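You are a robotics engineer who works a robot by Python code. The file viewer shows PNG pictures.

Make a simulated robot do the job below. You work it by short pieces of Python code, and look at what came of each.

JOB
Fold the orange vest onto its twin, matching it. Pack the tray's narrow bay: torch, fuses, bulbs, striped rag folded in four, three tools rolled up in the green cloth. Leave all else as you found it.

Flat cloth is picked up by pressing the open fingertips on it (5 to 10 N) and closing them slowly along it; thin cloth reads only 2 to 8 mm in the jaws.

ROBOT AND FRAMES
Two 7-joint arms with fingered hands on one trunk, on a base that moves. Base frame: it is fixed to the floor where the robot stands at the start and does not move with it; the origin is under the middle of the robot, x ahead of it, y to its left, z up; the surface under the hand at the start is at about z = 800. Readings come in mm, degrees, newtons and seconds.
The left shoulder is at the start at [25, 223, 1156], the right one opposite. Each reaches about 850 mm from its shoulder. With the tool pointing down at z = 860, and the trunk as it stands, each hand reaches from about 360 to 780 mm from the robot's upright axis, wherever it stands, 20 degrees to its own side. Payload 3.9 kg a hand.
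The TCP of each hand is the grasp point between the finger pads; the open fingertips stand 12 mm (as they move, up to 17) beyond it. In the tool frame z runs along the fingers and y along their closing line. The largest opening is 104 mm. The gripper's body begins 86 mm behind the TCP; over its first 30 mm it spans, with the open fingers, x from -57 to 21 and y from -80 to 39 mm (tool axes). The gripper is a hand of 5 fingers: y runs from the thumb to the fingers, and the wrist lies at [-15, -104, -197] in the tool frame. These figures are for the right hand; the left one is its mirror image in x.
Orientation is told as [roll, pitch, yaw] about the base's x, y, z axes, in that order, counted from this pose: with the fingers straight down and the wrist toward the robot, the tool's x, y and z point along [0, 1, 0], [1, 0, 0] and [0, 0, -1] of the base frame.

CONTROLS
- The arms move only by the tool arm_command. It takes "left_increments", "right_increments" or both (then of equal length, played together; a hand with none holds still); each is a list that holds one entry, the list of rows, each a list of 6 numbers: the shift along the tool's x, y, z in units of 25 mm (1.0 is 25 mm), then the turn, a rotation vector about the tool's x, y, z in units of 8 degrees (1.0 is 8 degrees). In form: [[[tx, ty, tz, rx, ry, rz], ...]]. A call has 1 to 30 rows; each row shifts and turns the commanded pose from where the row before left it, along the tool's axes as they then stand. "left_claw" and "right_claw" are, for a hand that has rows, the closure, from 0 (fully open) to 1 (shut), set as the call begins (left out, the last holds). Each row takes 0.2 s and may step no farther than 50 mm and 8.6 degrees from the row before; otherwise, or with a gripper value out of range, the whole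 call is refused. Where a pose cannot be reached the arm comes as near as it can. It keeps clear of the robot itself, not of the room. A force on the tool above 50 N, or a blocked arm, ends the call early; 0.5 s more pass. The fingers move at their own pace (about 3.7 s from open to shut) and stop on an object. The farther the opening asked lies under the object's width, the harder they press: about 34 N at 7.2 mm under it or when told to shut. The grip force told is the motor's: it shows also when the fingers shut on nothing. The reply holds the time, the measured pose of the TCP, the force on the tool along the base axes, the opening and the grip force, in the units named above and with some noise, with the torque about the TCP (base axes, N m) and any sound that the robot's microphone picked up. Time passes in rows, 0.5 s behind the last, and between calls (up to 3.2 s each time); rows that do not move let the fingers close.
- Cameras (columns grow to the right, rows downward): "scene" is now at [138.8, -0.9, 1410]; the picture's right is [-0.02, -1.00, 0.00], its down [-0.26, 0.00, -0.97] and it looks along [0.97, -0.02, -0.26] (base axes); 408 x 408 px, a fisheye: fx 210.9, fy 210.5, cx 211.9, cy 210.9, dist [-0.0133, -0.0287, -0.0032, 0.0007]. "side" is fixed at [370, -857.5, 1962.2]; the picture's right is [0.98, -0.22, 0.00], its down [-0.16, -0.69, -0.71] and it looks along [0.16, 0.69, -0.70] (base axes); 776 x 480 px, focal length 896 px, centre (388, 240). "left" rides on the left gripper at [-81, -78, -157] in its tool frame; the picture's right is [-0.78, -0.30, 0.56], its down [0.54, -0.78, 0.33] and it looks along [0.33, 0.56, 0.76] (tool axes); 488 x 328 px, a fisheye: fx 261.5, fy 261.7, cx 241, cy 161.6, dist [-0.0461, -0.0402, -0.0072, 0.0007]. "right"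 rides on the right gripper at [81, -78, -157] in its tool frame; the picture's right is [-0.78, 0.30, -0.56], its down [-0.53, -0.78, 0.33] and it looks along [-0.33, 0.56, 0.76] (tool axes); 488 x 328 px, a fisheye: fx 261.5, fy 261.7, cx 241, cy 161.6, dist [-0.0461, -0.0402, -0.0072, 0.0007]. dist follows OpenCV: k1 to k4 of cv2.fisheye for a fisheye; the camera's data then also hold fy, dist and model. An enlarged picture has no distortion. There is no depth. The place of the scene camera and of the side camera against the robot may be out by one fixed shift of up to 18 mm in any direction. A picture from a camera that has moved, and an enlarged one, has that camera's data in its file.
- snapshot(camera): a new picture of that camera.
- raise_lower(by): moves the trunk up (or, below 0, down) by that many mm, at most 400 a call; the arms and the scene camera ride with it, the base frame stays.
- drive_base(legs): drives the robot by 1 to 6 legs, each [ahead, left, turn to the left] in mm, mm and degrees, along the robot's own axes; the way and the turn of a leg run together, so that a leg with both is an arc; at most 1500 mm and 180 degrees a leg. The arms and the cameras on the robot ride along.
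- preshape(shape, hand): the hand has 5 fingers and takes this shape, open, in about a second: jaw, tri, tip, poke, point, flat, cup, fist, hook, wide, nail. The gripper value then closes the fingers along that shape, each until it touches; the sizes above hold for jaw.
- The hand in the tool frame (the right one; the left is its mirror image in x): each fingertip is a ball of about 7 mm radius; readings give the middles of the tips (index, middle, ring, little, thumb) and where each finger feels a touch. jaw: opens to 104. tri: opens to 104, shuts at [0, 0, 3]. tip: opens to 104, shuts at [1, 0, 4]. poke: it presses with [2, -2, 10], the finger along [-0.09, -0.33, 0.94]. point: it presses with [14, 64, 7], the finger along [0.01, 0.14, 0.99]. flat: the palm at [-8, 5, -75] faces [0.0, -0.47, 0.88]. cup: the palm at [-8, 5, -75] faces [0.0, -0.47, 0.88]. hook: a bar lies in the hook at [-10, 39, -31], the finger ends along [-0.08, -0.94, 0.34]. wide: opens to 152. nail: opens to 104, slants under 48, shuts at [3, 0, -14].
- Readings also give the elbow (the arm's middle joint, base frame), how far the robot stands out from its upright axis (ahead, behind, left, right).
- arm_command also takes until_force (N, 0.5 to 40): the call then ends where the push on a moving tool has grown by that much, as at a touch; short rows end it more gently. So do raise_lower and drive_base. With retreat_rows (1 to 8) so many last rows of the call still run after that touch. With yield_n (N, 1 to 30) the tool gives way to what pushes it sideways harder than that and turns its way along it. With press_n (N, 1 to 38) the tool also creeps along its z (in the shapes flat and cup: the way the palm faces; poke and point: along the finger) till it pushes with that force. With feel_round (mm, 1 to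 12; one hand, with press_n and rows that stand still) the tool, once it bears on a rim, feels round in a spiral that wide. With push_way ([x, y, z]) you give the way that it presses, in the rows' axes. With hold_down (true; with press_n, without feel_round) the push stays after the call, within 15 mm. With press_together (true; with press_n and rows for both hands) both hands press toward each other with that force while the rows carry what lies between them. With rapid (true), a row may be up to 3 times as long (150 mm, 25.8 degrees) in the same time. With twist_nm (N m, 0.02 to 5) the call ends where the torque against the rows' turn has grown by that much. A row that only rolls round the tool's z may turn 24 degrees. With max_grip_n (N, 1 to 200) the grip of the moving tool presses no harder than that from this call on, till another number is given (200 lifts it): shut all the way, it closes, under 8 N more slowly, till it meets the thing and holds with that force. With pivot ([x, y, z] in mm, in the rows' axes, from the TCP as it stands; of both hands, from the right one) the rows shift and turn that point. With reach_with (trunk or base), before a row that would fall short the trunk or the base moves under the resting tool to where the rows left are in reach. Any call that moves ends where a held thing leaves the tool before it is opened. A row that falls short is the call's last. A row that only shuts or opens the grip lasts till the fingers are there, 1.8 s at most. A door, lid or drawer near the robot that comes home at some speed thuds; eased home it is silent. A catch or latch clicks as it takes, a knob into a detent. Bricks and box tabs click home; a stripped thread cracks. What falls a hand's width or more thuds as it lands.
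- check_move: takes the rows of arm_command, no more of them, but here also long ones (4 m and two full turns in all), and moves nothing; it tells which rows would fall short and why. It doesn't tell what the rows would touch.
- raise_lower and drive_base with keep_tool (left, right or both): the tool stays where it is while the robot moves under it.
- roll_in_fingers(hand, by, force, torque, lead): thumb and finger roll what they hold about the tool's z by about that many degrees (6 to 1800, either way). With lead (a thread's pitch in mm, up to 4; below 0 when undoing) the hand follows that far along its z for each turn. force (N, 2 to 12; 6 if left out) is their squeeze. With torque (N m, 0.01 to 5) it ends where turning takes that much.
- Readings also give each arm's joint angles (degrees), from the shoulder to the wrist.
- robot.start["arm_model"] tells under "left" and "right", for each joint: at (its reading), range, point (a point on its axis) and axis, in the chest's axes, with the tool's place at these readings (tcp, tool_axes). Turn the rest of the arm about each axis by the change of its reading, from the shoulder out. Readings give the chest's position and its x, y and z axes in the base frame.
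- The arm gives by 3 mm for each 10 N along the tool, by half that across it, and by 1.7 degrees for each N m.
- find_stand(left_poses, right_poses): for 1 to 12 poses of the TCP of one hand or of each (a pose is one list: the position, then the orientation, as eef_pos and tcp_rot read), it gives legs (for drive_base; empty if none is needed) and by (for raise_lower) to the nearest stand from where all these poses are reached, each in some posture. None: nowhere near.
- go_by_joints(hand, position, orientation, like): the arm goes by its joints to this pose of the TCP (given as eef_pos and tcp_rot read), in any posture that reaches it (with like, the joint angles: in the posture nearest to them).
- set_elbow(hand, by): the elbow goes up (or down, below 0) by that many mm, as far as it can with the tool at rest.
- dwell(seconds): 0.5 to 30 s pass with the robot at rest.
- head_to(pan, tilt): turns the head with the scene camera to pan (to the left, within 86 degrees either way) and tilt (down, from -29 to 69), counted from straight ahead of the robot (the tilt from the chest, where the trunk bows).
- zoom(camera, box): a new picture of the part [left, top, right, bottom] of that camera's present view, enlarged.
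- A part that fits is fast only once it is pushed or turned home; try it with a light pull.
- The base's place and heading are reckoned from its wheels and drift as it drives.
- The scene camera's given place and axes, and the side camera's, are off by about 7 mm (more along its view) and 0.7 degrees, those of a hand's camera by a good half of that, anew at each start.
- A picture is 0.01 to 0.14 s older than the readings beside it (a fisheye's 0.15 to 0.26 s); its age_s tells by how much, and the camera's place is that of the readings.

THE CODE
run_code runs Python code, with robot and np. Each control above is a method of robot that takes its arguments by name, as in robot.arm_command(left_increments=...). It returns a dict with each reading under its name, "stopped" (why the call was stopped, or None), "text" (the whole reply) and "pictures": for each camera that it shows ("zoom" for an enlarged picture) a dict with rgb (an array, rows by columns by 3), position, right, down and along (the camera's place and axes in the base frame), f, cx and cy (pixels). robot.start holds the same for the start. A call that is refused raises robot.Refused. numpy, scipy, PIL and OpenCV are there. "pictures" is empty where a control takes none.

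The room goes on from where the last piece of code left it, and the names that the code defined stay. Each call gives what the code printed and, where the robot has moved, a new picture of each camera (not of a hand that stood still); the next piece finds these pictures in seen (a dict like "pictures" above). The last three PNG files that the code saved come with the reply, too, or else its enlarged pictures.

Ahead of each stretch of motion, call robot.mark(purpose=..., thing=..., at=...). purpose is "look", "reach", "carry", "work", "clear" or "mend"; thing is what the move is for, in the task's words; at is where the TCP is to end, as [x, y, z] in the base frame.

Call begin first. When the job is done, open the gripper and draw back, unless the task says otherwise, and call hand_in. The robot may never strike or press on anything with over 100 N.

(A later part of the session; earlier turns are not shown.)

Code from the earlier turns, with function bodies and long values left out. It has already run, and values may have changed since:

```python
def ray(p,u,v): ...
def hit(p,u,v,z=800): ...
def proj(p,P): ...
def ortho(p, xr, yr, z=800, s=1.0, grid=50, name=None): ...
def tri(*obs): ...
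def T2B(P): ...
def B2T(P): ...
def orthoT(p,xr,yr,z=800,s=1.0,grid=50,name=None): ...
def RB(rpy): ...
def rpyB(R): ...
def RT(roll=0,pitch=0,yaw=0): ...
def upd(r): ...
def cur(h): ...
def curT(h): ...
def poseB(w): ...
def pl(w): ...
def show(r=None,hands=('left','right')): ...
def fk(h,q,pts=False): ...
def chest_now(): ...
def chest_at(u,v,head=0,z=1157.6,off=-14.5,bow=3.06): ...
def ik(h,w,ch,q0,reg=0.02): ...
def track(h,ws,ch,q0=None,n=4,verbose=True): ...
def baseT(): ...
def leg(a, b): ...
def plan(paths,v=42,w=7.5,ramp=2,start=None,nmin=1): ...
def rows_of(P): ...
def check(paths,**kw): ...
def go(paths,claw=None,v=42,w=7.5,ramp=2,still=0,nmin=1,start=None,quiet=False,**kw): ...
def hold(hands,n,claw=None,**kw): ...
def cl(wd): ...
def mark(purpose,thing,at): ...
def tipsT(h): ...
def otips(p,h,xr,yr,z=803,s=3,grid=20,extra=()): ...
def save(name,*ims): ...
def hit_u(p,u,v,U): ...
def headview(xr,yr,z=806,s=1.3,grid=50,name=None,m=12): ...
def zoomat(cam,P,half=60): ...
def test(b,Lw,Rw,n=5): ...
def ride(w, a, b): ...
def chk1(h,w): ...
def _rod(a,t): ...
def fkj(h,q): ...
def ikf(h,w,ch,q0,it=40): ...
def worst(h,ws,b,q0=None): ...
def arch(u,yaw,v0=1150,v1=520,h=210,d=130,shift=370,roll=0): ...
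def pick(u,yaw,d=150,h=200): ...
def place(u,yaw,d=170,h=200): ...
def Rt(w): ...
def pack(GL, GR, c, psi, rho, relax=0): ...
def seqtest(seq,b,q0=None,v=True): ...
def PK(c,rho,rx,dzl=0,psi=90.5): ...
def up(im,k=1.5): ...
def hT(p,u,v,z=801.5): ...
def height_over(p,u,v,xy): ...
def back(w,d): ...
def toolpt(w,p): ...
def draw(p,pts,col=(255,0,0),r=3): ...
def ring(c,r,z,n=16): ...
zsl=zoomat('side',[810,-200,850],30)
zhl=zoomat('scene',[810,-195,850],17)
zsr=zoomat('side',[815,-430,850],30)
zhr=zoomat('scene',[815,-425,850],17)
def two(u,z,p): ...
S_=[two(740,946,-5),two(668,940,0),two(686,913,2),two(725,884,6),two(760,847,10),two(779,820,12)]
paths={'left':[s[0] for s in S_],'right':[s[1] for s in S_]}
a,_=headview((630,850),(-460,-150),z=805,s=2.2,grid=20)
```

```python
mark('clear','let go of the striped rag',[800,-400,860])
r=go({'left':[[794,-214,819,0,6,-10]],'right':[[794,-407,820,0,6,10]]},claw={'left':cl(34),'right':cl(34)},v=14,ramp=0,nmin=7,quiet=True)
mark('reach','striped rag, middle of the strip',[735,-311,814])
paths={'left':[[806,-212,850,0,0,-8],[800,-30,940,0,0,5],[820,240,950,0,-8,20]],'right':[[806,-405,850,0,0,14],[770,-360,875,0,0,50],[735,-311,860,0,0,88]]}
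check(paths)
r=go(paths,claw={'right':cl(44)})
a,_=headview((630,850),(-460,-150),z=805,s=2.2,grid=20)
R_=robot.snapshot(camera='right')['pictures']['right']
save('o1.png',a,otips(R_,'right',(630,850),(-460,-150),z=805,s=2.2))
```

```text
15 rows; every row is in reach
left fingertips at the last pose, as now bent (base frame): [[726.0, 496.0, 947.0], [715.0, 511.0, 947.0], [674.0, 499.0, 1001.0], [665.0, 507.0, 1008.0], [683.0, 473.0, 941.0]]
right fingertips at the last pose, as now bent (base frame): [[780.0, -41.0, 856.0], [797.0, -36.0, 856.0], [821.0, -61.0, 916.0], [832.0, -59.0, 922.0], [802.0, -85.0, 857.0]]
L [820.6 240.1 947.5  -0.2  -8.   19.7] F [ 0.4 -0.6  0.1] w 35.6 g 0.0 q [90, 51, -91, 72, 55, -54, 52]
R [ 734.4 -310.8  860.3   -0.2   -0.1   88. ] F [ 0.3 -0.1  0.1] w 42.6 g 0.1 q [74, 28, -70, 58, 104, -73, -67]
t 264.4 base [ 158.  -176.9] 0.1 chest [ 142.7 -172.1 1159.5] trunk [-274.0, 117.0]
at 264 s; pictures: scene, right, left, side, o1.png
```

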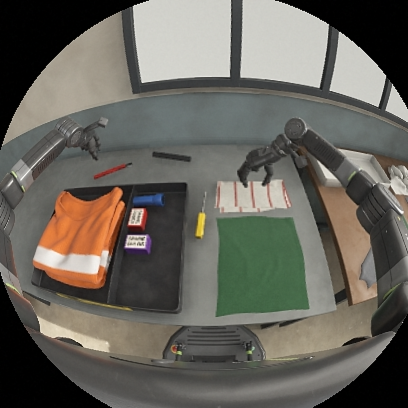

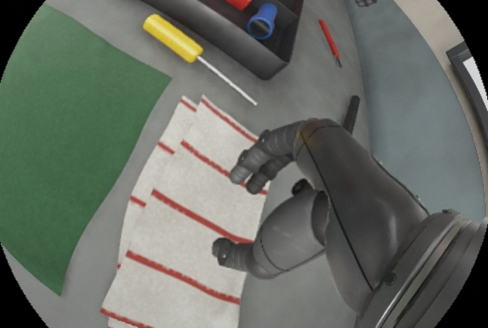

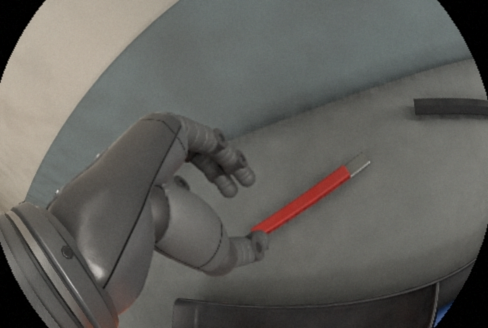

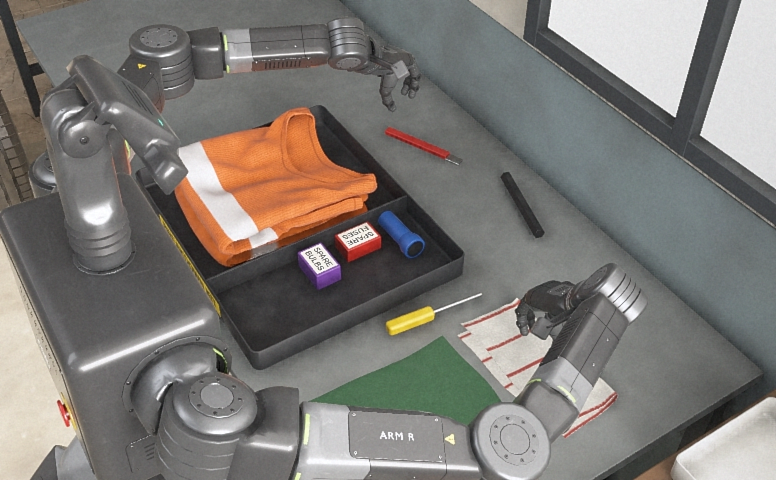

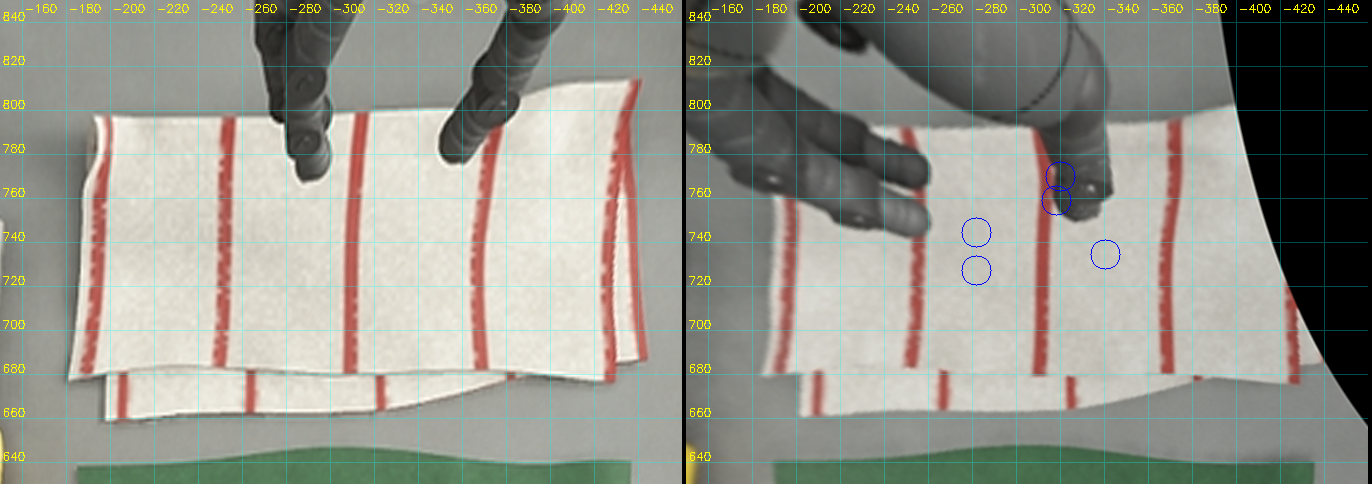

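```python
r=go({'right':[[741,-308,824,0,0,84]]},v=20,quiet=True)
r=hold(['right'],6,press_n=4)
mark('work','square up and fold the striped rag in four',[736,-315,815])
w=curT('right')
r=go({'right':[w+[-5,-7,0,0,0,6.5]]},v=3,w=2,ramp=0,press_n=4)
a,_=headview((630,850),(-460,-150),z=805,s=2.2,grid=20)
R_=robot.snapshot(camera='right')['pictures']['right']
save('o1.png',a,otips(R_,'right',(630,850),(-460,-150),z=805,s=2.2))
```

```text
R [ 741.6 -307.7  814.1    0.1    0.    84.4] F [0.2 0.2 0.2] w 42.6 g 0.1 q [71, 26, -72, 53, 104, -68, -68]
t 267.0 base [ 158.  -176.9] 0.1 chest [ 142.9 -172.  1158.8] trunk [-274.0, 117.0]
R [ 736.7 -314.4  813.3   -0.2   -0.1   90.7] F [0.4 0.6 3.6] w 44.4 g 0.1 q [71, 25, -71, 50, 105, -72, -76]
t 268.3 base [ 158.  -176.9] 0.1 chest [ 142.5 -171.7 1158.8] trunk [-274.0, 117.0]
at 268 s; pictures: scene, right, side, o1.png
```

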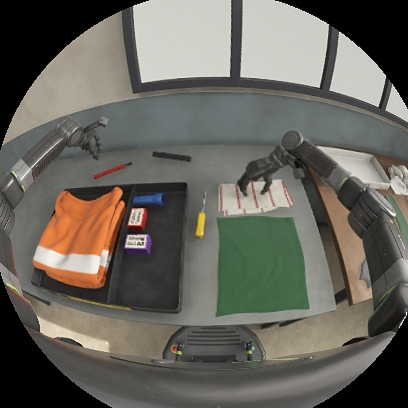

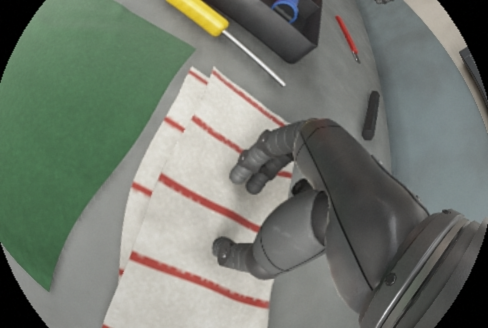

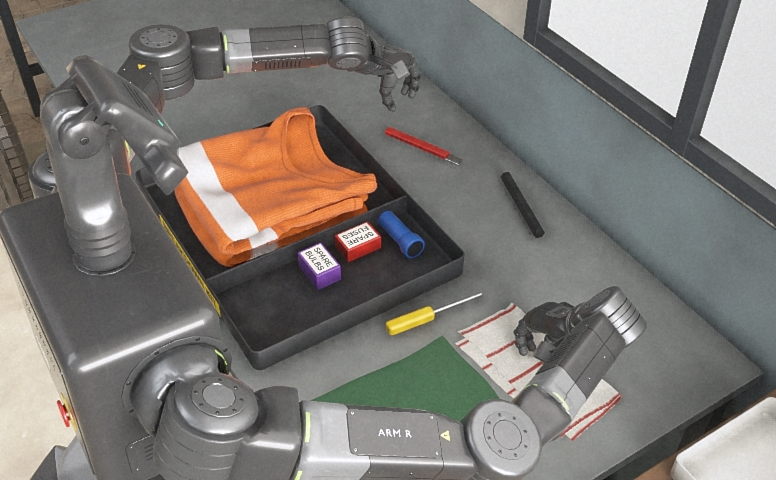

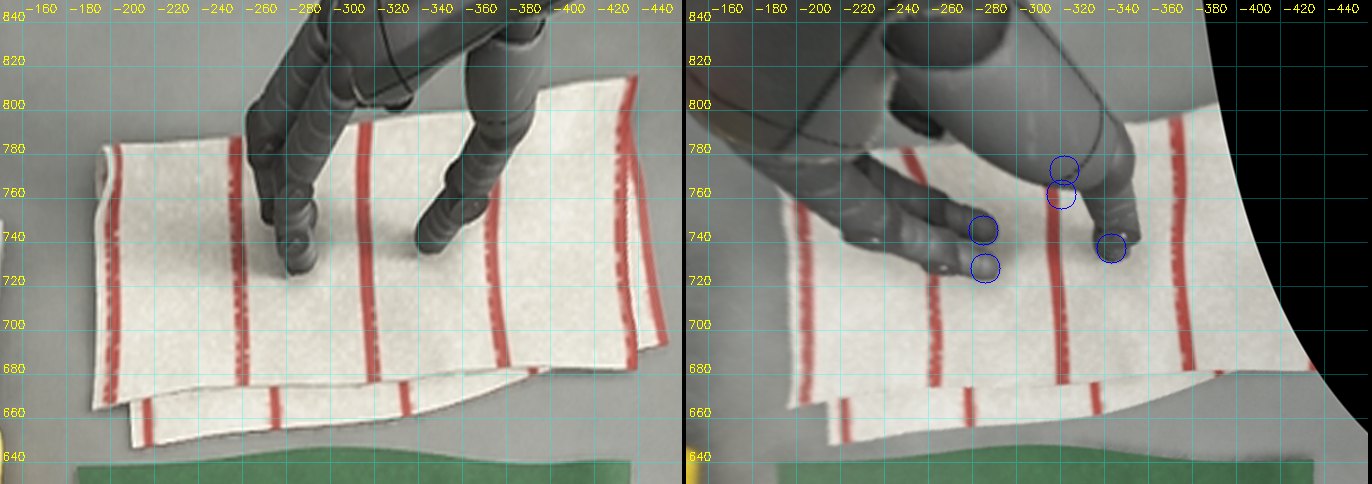

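```python
r=go({'right':[[736,-316,823,0,0,92],[734,-320.5,821,0,0,95]]},v=6,w=3,ramp=0,quiet=True)
r=hold(['right'],5,press_n=7)
r=hold(['right'],9,claw={'right':1},press_n=7)
w=curT('right')
r=go({'right':[w+[0,0,40,0,0,0],w+[-15,15,135,0,0,0]]},v=18)
save('o1.png',zoomat('side',[720,-300,880],60)['rgb'],zoomat('scene',[720,-300,890],32)['rgb'])
save('o2.png',zoomat('right',curT('right')[:3]-[0,0,50],90)['rgb'])
```

```text
R [ 733.9 -320.6  813.1    0.3   -0.1   94.9] F [-1.1 -0.8  8.6] w 44.4 g 0.0 q [71, 24, -70, 46, 105, -76, -81]
t 270.5 base [ 158.  -176.9] 0.1 chest [ 141.8 -172.  1159. ] trunk [-274.0, 118.0]
R [ 734.1 -320.4  813.7    0.3    0.    94.9] F [-0.8 -0.7  7.9] w 0.0 g 25.5 q [71, 24, -70, 46, 105, -76, -81]
t 274.5 base [ 158.  -176.9] 0.1 chest [ 141.6 -171.8 1158.9] trunk [-274.0, 118.0]
R [ 718.2 -305.6  945.5    0.5    0.1   94.9] F [0.2 0.  0.1] w 0.0 g 25.1 q [81, 29, -68, 62, 106, -83, -65]
t 276.8 base [ 158.  -176.9] 0.1 chest [ 142.8 -172.  1158.9] trunk [-274.0, 118.0]
at 278 s; pictures: scene, right, side, o1.png, o2.png
```

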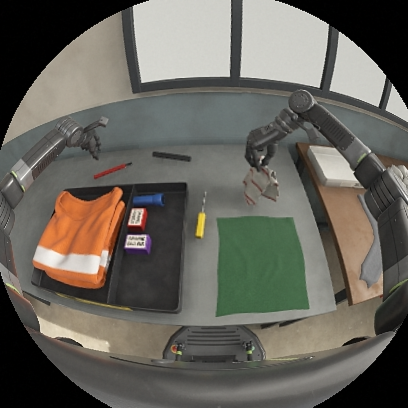

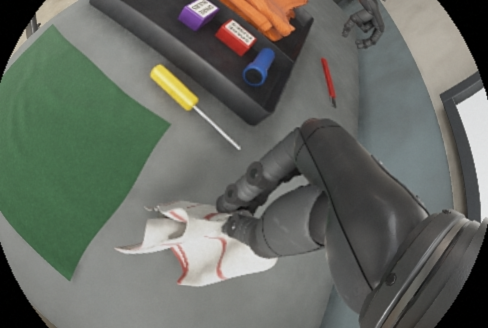

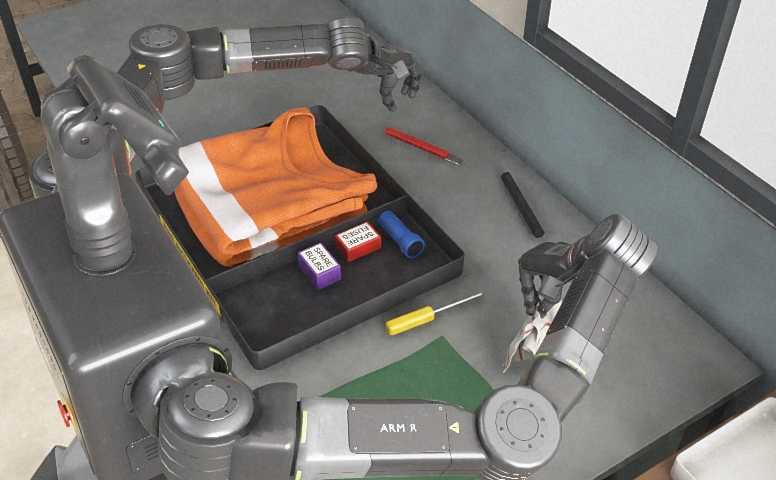

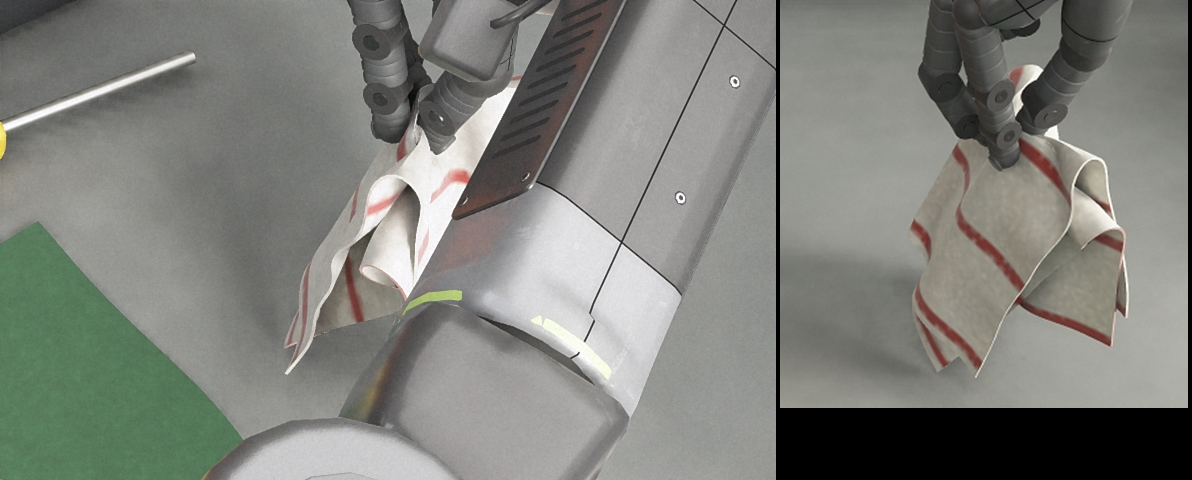

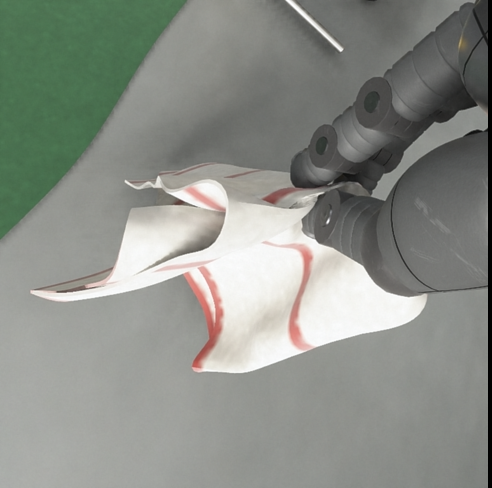

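```python
paths={'right':[[560,-230,960,0,0,92],[440,-155,950,0,0,90],[428,-72,925,0,0,90],[427,-20,890,0,0,90]]}
rest=[[427,25,853,0,0,90],[427,50,824,0,0,90]]
track('right',[curT('right')]+paths['right']+rest,chest_now())
check({'right':paths['right']+rest})
```

```text
r [ 718.2 -305.6  945.5    0.5    0.1   94.9] err 0 0 [ 81  29 -68  61 106 -83 -65] elbow [ 473. -538. 1102.] wrist [ 744. -408. 1143.]
r [ 560. -230.  960.    0.    0.   92.] err 0 0 [ 77  40 -69 108  98 -70 -28] elbow [ 436. -593. 1091.] wrist [ 579. -334. 1157.]
r [ 440. -155.  950.    0.    0.   90.] err 0 0 [ 76  32 -75 130  80 -67   5] elbow [ 458. -554. 1077.] wrist [ 455. -260. 1147.]
r [428. -72. 925.   0.   0.  90.] err 0 0 [ 74  16 -80 122  69 -67  13] elbow [ 486. -470. 1058.] wrist [ 443. -177. 1122.]
r [427. -20. 890.   0.   0.  90.] err 0 0 [ 71   8 -84 113  63 -64  13] elbow [ 487. -420. 1038.] wrist [ 442. -125. 1087.]
r [427.  25. 853.   0.   0.  90.] err 0 0 [ 68   1 -88 103  59 -61  12] elbow [ 480. -379. 1020.] wrist [ 442.  -80. 1050.]
r [427.  50. 824.   0.   0.  90.] err 0 0 [ 65  -3 -90  96  57 -58  10] elbow [ 471. -356. 1007.] wrist [ 442.  -55. 1021.]
16 rows; every row is in reach
right fingertips at the last pose, as now bent (base frame): [[380.0, 180.0, 819.0], [396.0, 188.0, 818.0], [414.0, 186.0, 888.0], [426.0, 189.0, 892.0], [394.0, 174.0, 818.0]]
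at 278 s; pictures: scene, side
```

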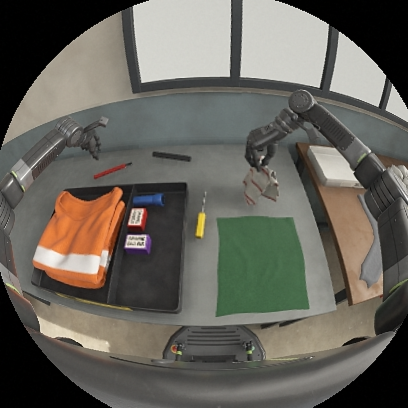

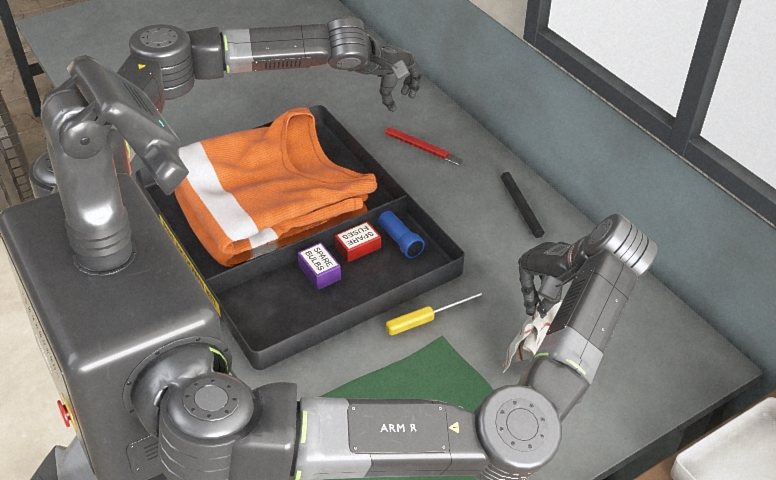

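```python
mark('carry','striped rag, folded in four, into the narrow bay',[427,50,824])
r=go(paths,v=28)
a,zh=headview((320,560),(-160,130),z=860,s=2.4,grid=20)
save('o1.png',a,zoomat('right',[427,-60,860],110)['rgb'])
```

```text
R [426.8 -20.3 887.8  -0.1  -0.1  90.1] F [ 0.3 -0.3  0. ] w 0.0 g 24.9 q [72, 8, -85, 113, 63, -63, 14]
t 282.1 base [ 158.  -176.9] 0.1 chest [ 142.  -170.7 1159.1] trunk [-274.0, 118.0]
at 283 s; pictures: scene, right, side, o1.png
```

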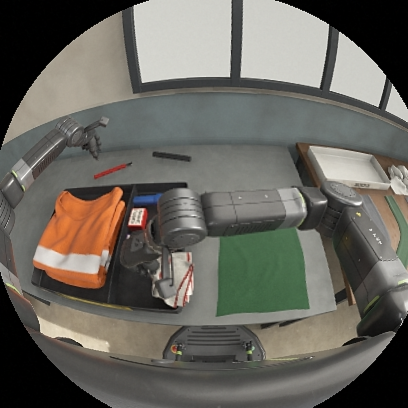

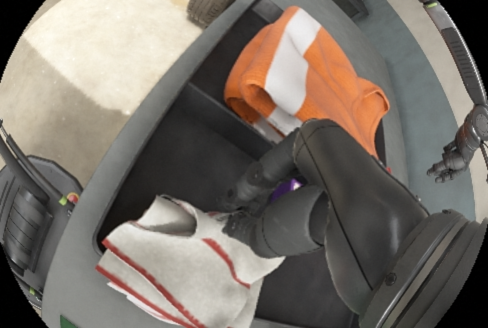

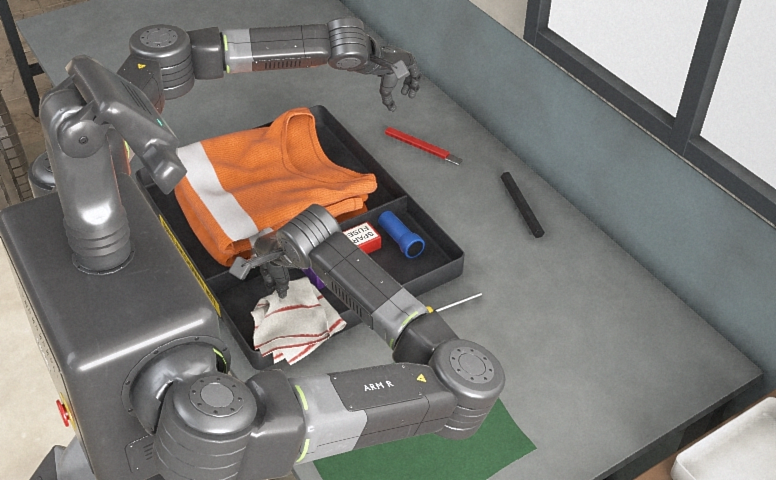

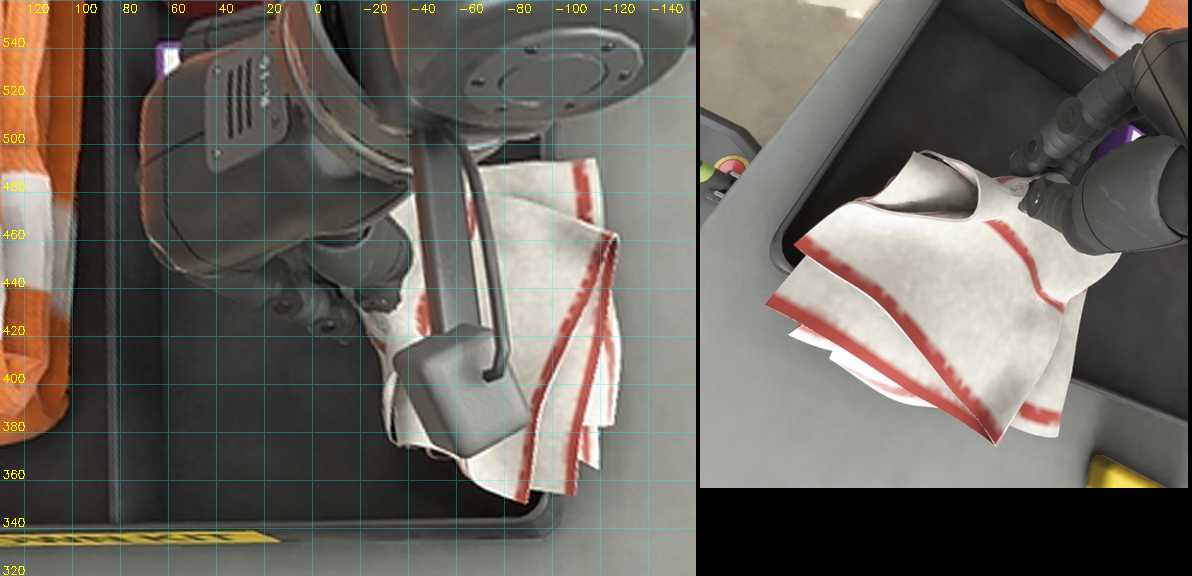

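```python
zs=zoomat('side',[420,-60,860],48)
save('o1.png',zs['rgb'],orthoT(zs,(320,540),(-160,60),z=860,s=2.2,grid=20))
```

```text
at 283 s; pictures: o1.png
```

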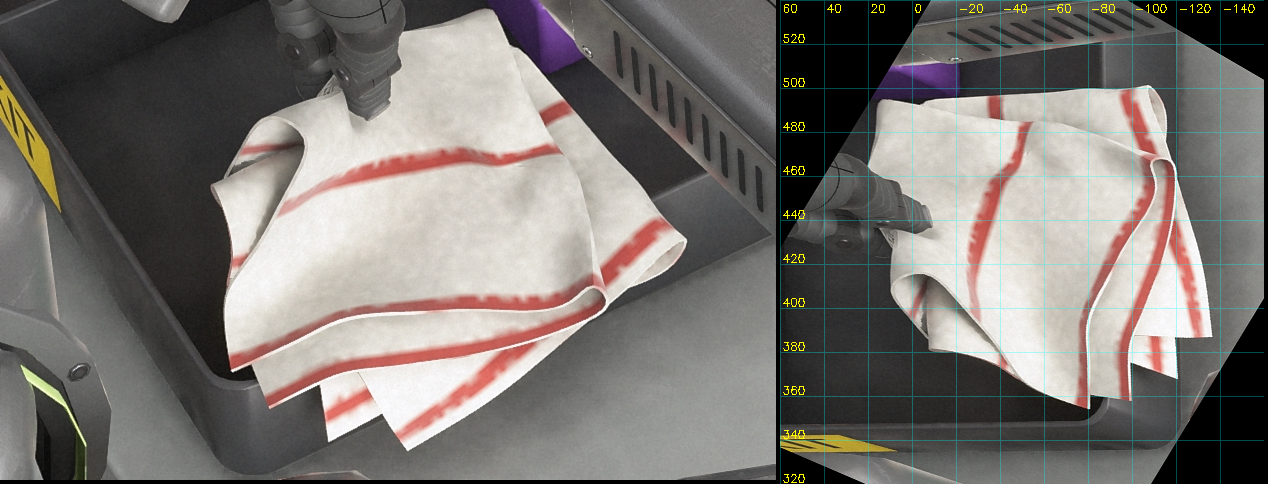

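```python
r=go({'right':[[430,25,853,0,-3,93],[430,50,823,0,-6,95]]},v=16)
zs=zoomat('side',[420,0,820],48)
a,zh=headview((320,560),(-130,130),z=810,s=2.2,grid=20)
save('o1.png',zs['rgb'],a)
```

```text
R [430.3  50.4 824.1  -0.1  -5.9  94.9] F [-0.  -0.4  2.5] w 0.0 g 25.1 q [64, 0, -90, 97, 60, -51, 1]
t 284.9 base [ 158.  -176.9] 0.1 chest [ 141.7 -170.6 1159.1] trunk [-274.0, 118.0]
at 285 s; pictures: scene, right, side, o1.png
```

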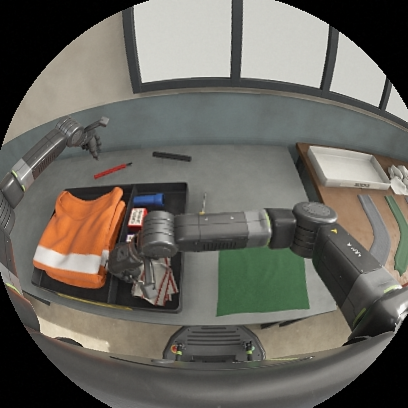

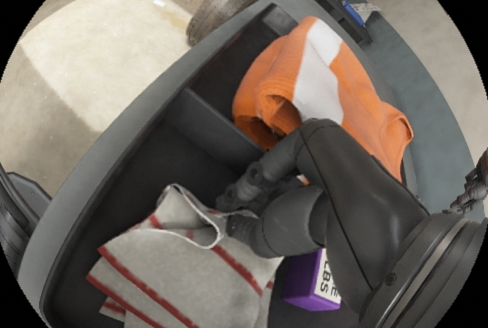

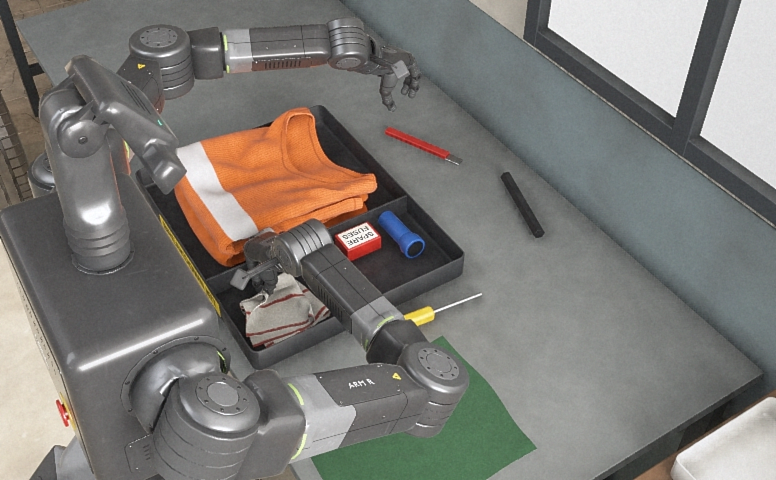

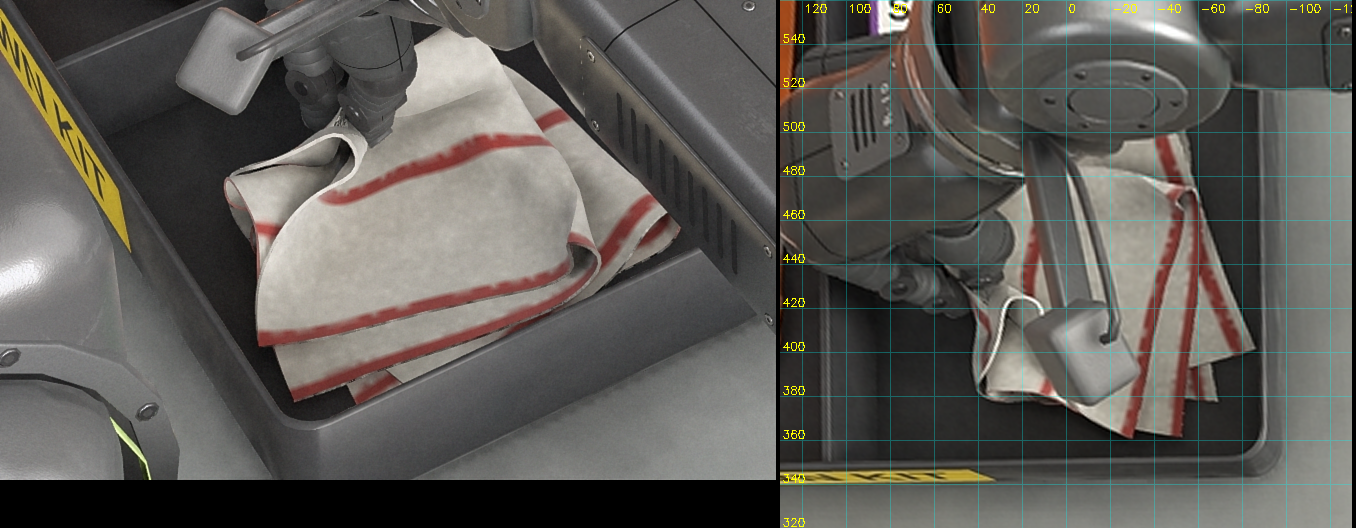

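```python
paths={'right':[[432,20,880,0,-2,94],[470,-40,965,0,0,92],[680,-170,970,0,0,90],[738,-212,940,0,0,90],[738,-245,908,0,0,90],[738,-295,868,0,2,90],[738,-340,835,0,5,90],[738,-365,819,0,-8,90]]}
paths['right'][-3][4]=-2; paths['right'][-2][4]=-5
check(paths,v=26)
mark('mend','refold the striped rag squarely',[738,-365,819])
r=go(paths,v=26)
a,zh=headview((630,850),(-460,-200),z=806,s=2.4,grid=20)
R_=robot.snapshot(camera='right')['pictures']['right']
save('o1.png',a,otips(R_,'right',(630,850),(-460,-200),z=806,s=2.4))
```

```text
30 rows; every row is in reach
right fingertips at the last pose, as now bent (base frame): [[806.0, -114.0, 816.0], [823.0, -106.0, 815.0], [844.0, -117.0, 883.0], [856.0, -115.0, 887.0], [820.0, -120.0, 813.0]]
R [ 738.7 -365.2  818.9    0.    -8.    90.1] F [0.3 0.5 1.9] w 0.0 g 24.9 q [67, 28, -60, 43, 108, -79, -86]
t 291.4 base [ 158.  -176.9] 0.1 chest [ 142.5 -172.3 1159.1] trunk [-274.0, 118.0]
at 291 s; pictures: scene, right, side, o1.png
```

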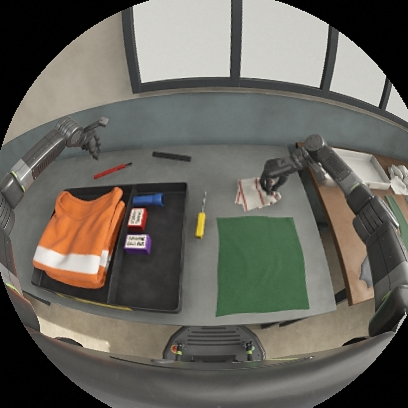

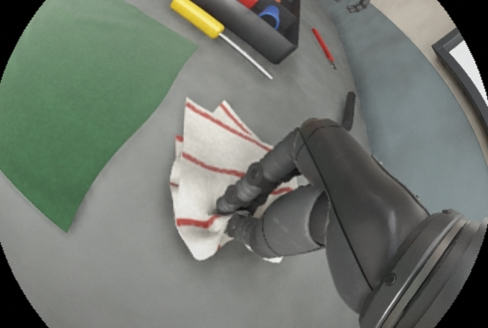

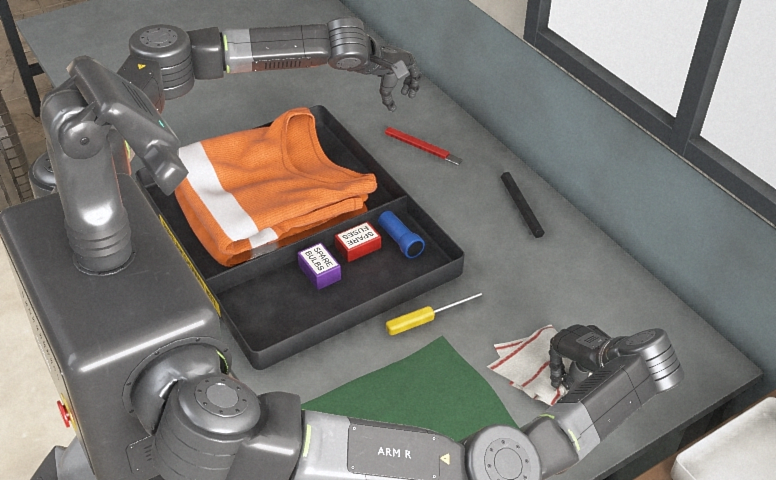

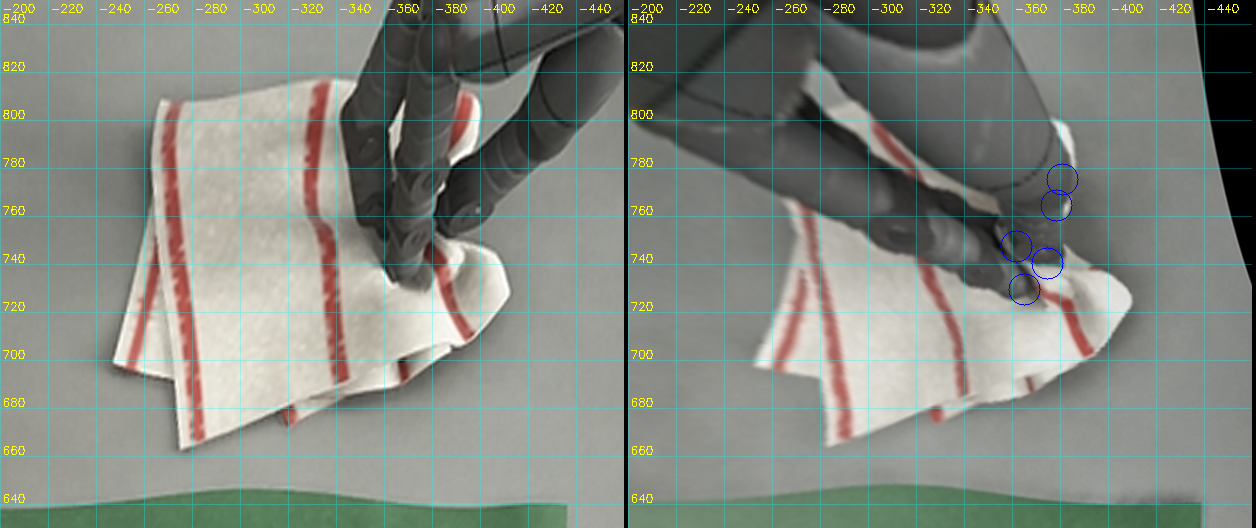

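```python
r=go({'right':[[738,-380,820,0,-4,90]]},claw={'right':cl(36)},v=14,ramp=0,nmin=7,quiet=True)
r=go({'right':[[738,-392,850,0,0,90],[770,-400,915,0,0,70]]},v=24)
a,zh=headview((630,850),(-460,-200),z=806,s=2.6,grid=20)
R_=robot.snapshot(camera='right')['pictures']['right']
zr=zoomat('right',[740,-325,806],75)
save('o1.png',a,orthoT(zr,(630,850),(-460,-200),z=806,s=2.6,grid=20))
save('o2.png',zoomat('side',[740,-325,806],50)['rgb'],zr['rgb'])
```

```text
R [ 770.  -400.7  915.1    0.3    0.1   70. ] F [0.  0.  0.2] w 36.3 g 0.0 q [77, 35, -63, 55, 100, -75, -57]
t 295.0 base [ 158.  -176.9] 0.1 chest [ 142.9 -172.4 1159. ] trunk [-274.0, 118.0]
at 295 s; pictures: scene, right, side, o1.png, o2.png
```

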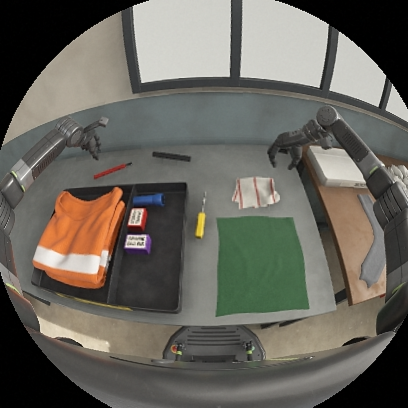

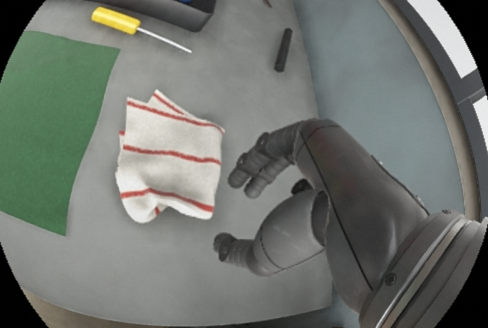

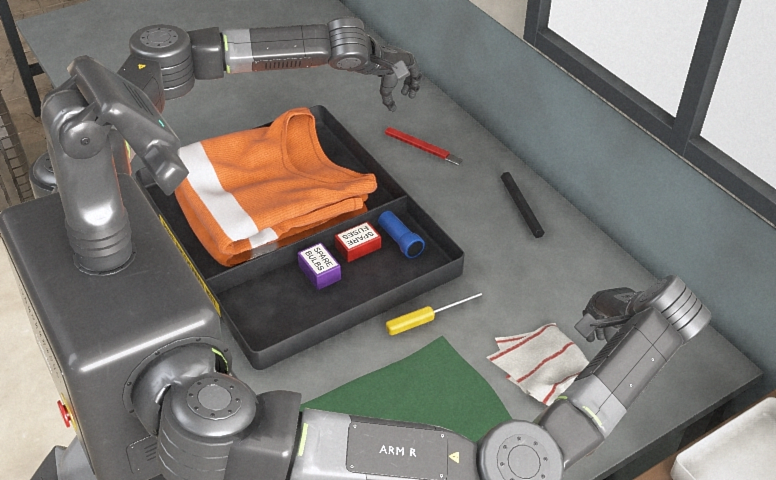

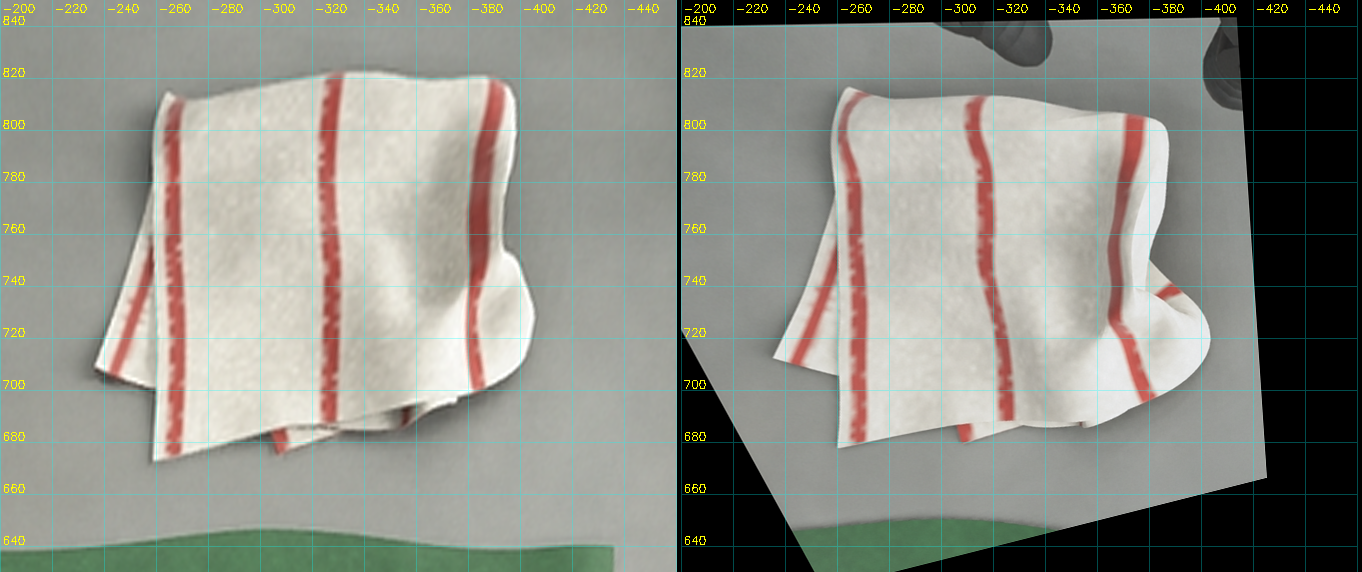

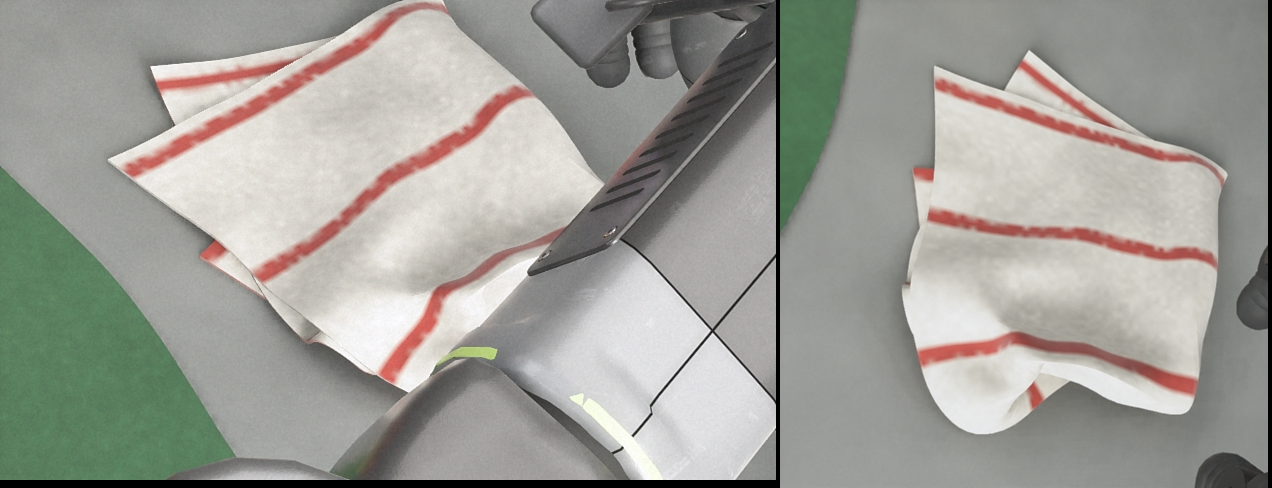

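```python
paths={'right':[[725,-320,895,0,0,15],[676,-260,835,0,0,-40]]}
track('right',[curT('right')]+paths['right']+[[676,-260,813,0,0,-40],[700,-300,1000,0,-10,-10],[700,-330,1180,0,-35,20]],chest_now())
check(paths)
mark('mend','striped rag, free corner, to shake it out',[676,-260,813])
r=go(paths,claw={'right':cl(25)})
zr=zoomat('right',[685,-265,803],60)
save('o1.png',otips(zr,'right',(620,750),(-330,-200),z=803,s=4,grid=10),zr['rgb'])
```

```text
r [ 770.  -400.7  915.1    0.3    0.1   70. ] err 0 0 [ 77  35 -64  54 100 -75 -57] elbow [ 454. -567. 1089.] wrist [ 749. -504. 1112.]
r [ 725. -320.  895.    0.    0.   15.] err 0 0 [ 69  39 -68  96  49 -69  40] elbow [ 429. -587. 1055.] wrist [ 628. -362. 1092.]
r [ 676. -260.  835.    0.    0.  -40.] err 0 0 [  61   17  -70   93   22 -108   99] elbow [ 456. -475.  994.] wrist [ 586. -204. 1032.]
r [ 676. -260.  813.    0.    0.  -40.] err 0 0 [  59   17  -71   91   21 -105   99] elbow [ 451. -474.  985.] wrist [ 586. -204. 1010.]
r [ 700. -300. 1000.    0.  -10.  -10.] err 0 0 [ 75  33 -64 110  33 -98  70] elbow [ 457. -557. 1077.] wrist [ 562. -291. 1176.]
r [ 700. -330. 1180.    0.  -35.   20.] err 0 0 [ 81  51 -49 118  49 -66  43] elbow [ 398. -641. 1124.] wrist [ 518. -412. 1282.]
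17 rows; every row is in reach
right fingertips at the last pose, as now bent (base frame): [[750.0, -33.0, 831.0], [744.0, -49.0, 830.0], [708.0, -52.0, 889.0], [701.0, -62.0, 895.0], [699.0, -21.0, 831.0]]
R [ 676.2 -259.2  834.6    0.4   -0.2  -39.9] F [ 0.2 -0.2  0.3] w 22.8 g 0.1 q [66, 19, -77, 93, 28, -105, 104]
t 298.8 base [ 158.  -176.9] 0.1 chest [ 142.4 -171.3 1159.1] trunk [-274.0, 118.0]
at 299 s; pictures: scene, right, side, o1.png
```

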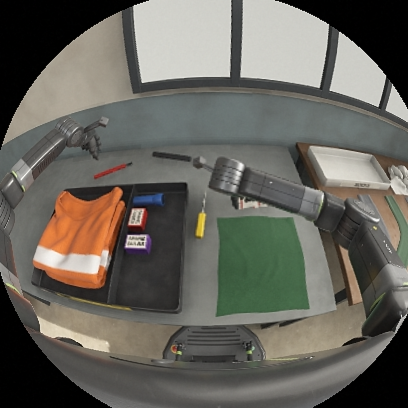

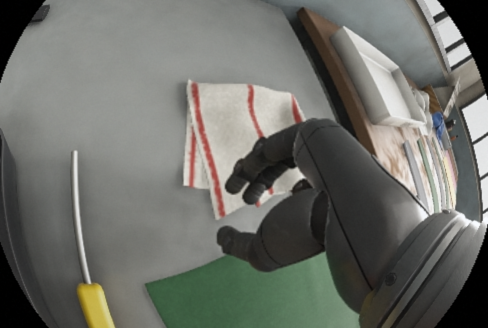

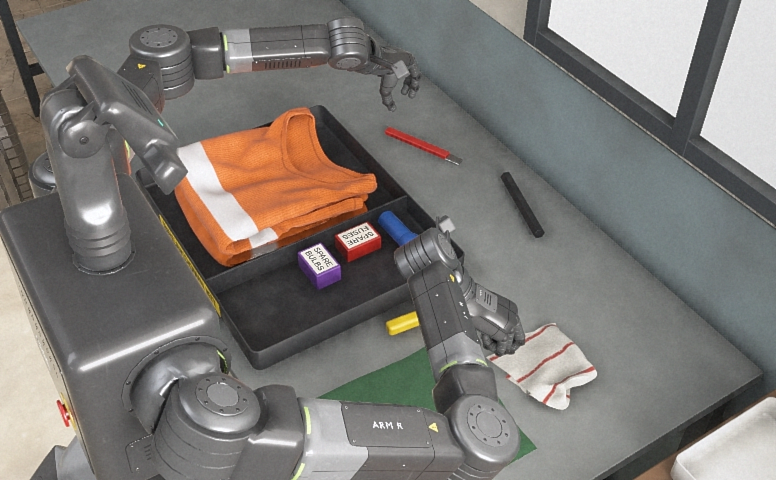

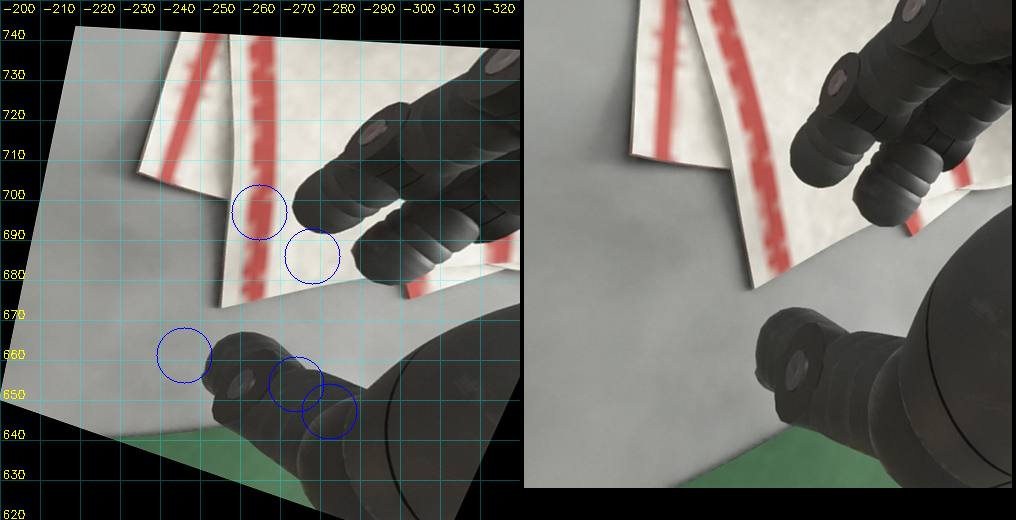

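```python
im,zv=headview((620,900),(-480,-180),z=806,s=2.5,grid=50)
pr=robot.snapshot(camera='right')['pictures']['right']
sd=zoomat('side',[740,-320,805],half=60)
save('o1.png',im,orthoT(sd,(620,900),(-480,-180),z=806,s=2.5))
save('o2.png',up(pr['rgb'],2))
ps=robot.snapshot(camera='side')['pictures']['side']; ph=robot.snapshot(camera='scene')['pictures']['scene']
save('o3.png',ps['rgb'],ph['rgb'])
show(); print(tipsT('right'))
```

```text
L [820.6 240.4 947.6  -0.2  -8.1  19.7] F [ 0.4 -0.4 -0.1] w 35.6 g 0.2 q [90, 51, -91, 71, 55, -54, 52]
R [ 676.2 -259.2  834.6    0.4   -0.2  -39.9] F [ 0.2 -0.2  0.3] w 22.8 g 0.1 q [66, 19, -77, 93, 28, -105, 104]
t 298.8 base [ 158.  -176.9] 0.1 chest [ 142.4 -171.3 1159.1] trunk [-274.0, 118.0]
[[ 696.8 -264.8  830.3]
 [ 685.8 -278.1  830.4]
 [ 653.9 -274.1  889.5]
 [ 647.2 -282.3  896.8]
 [ 661.2 -246.1  831.1]]
at 299 s; pictures: o1.png, o2.png, o3.png
```

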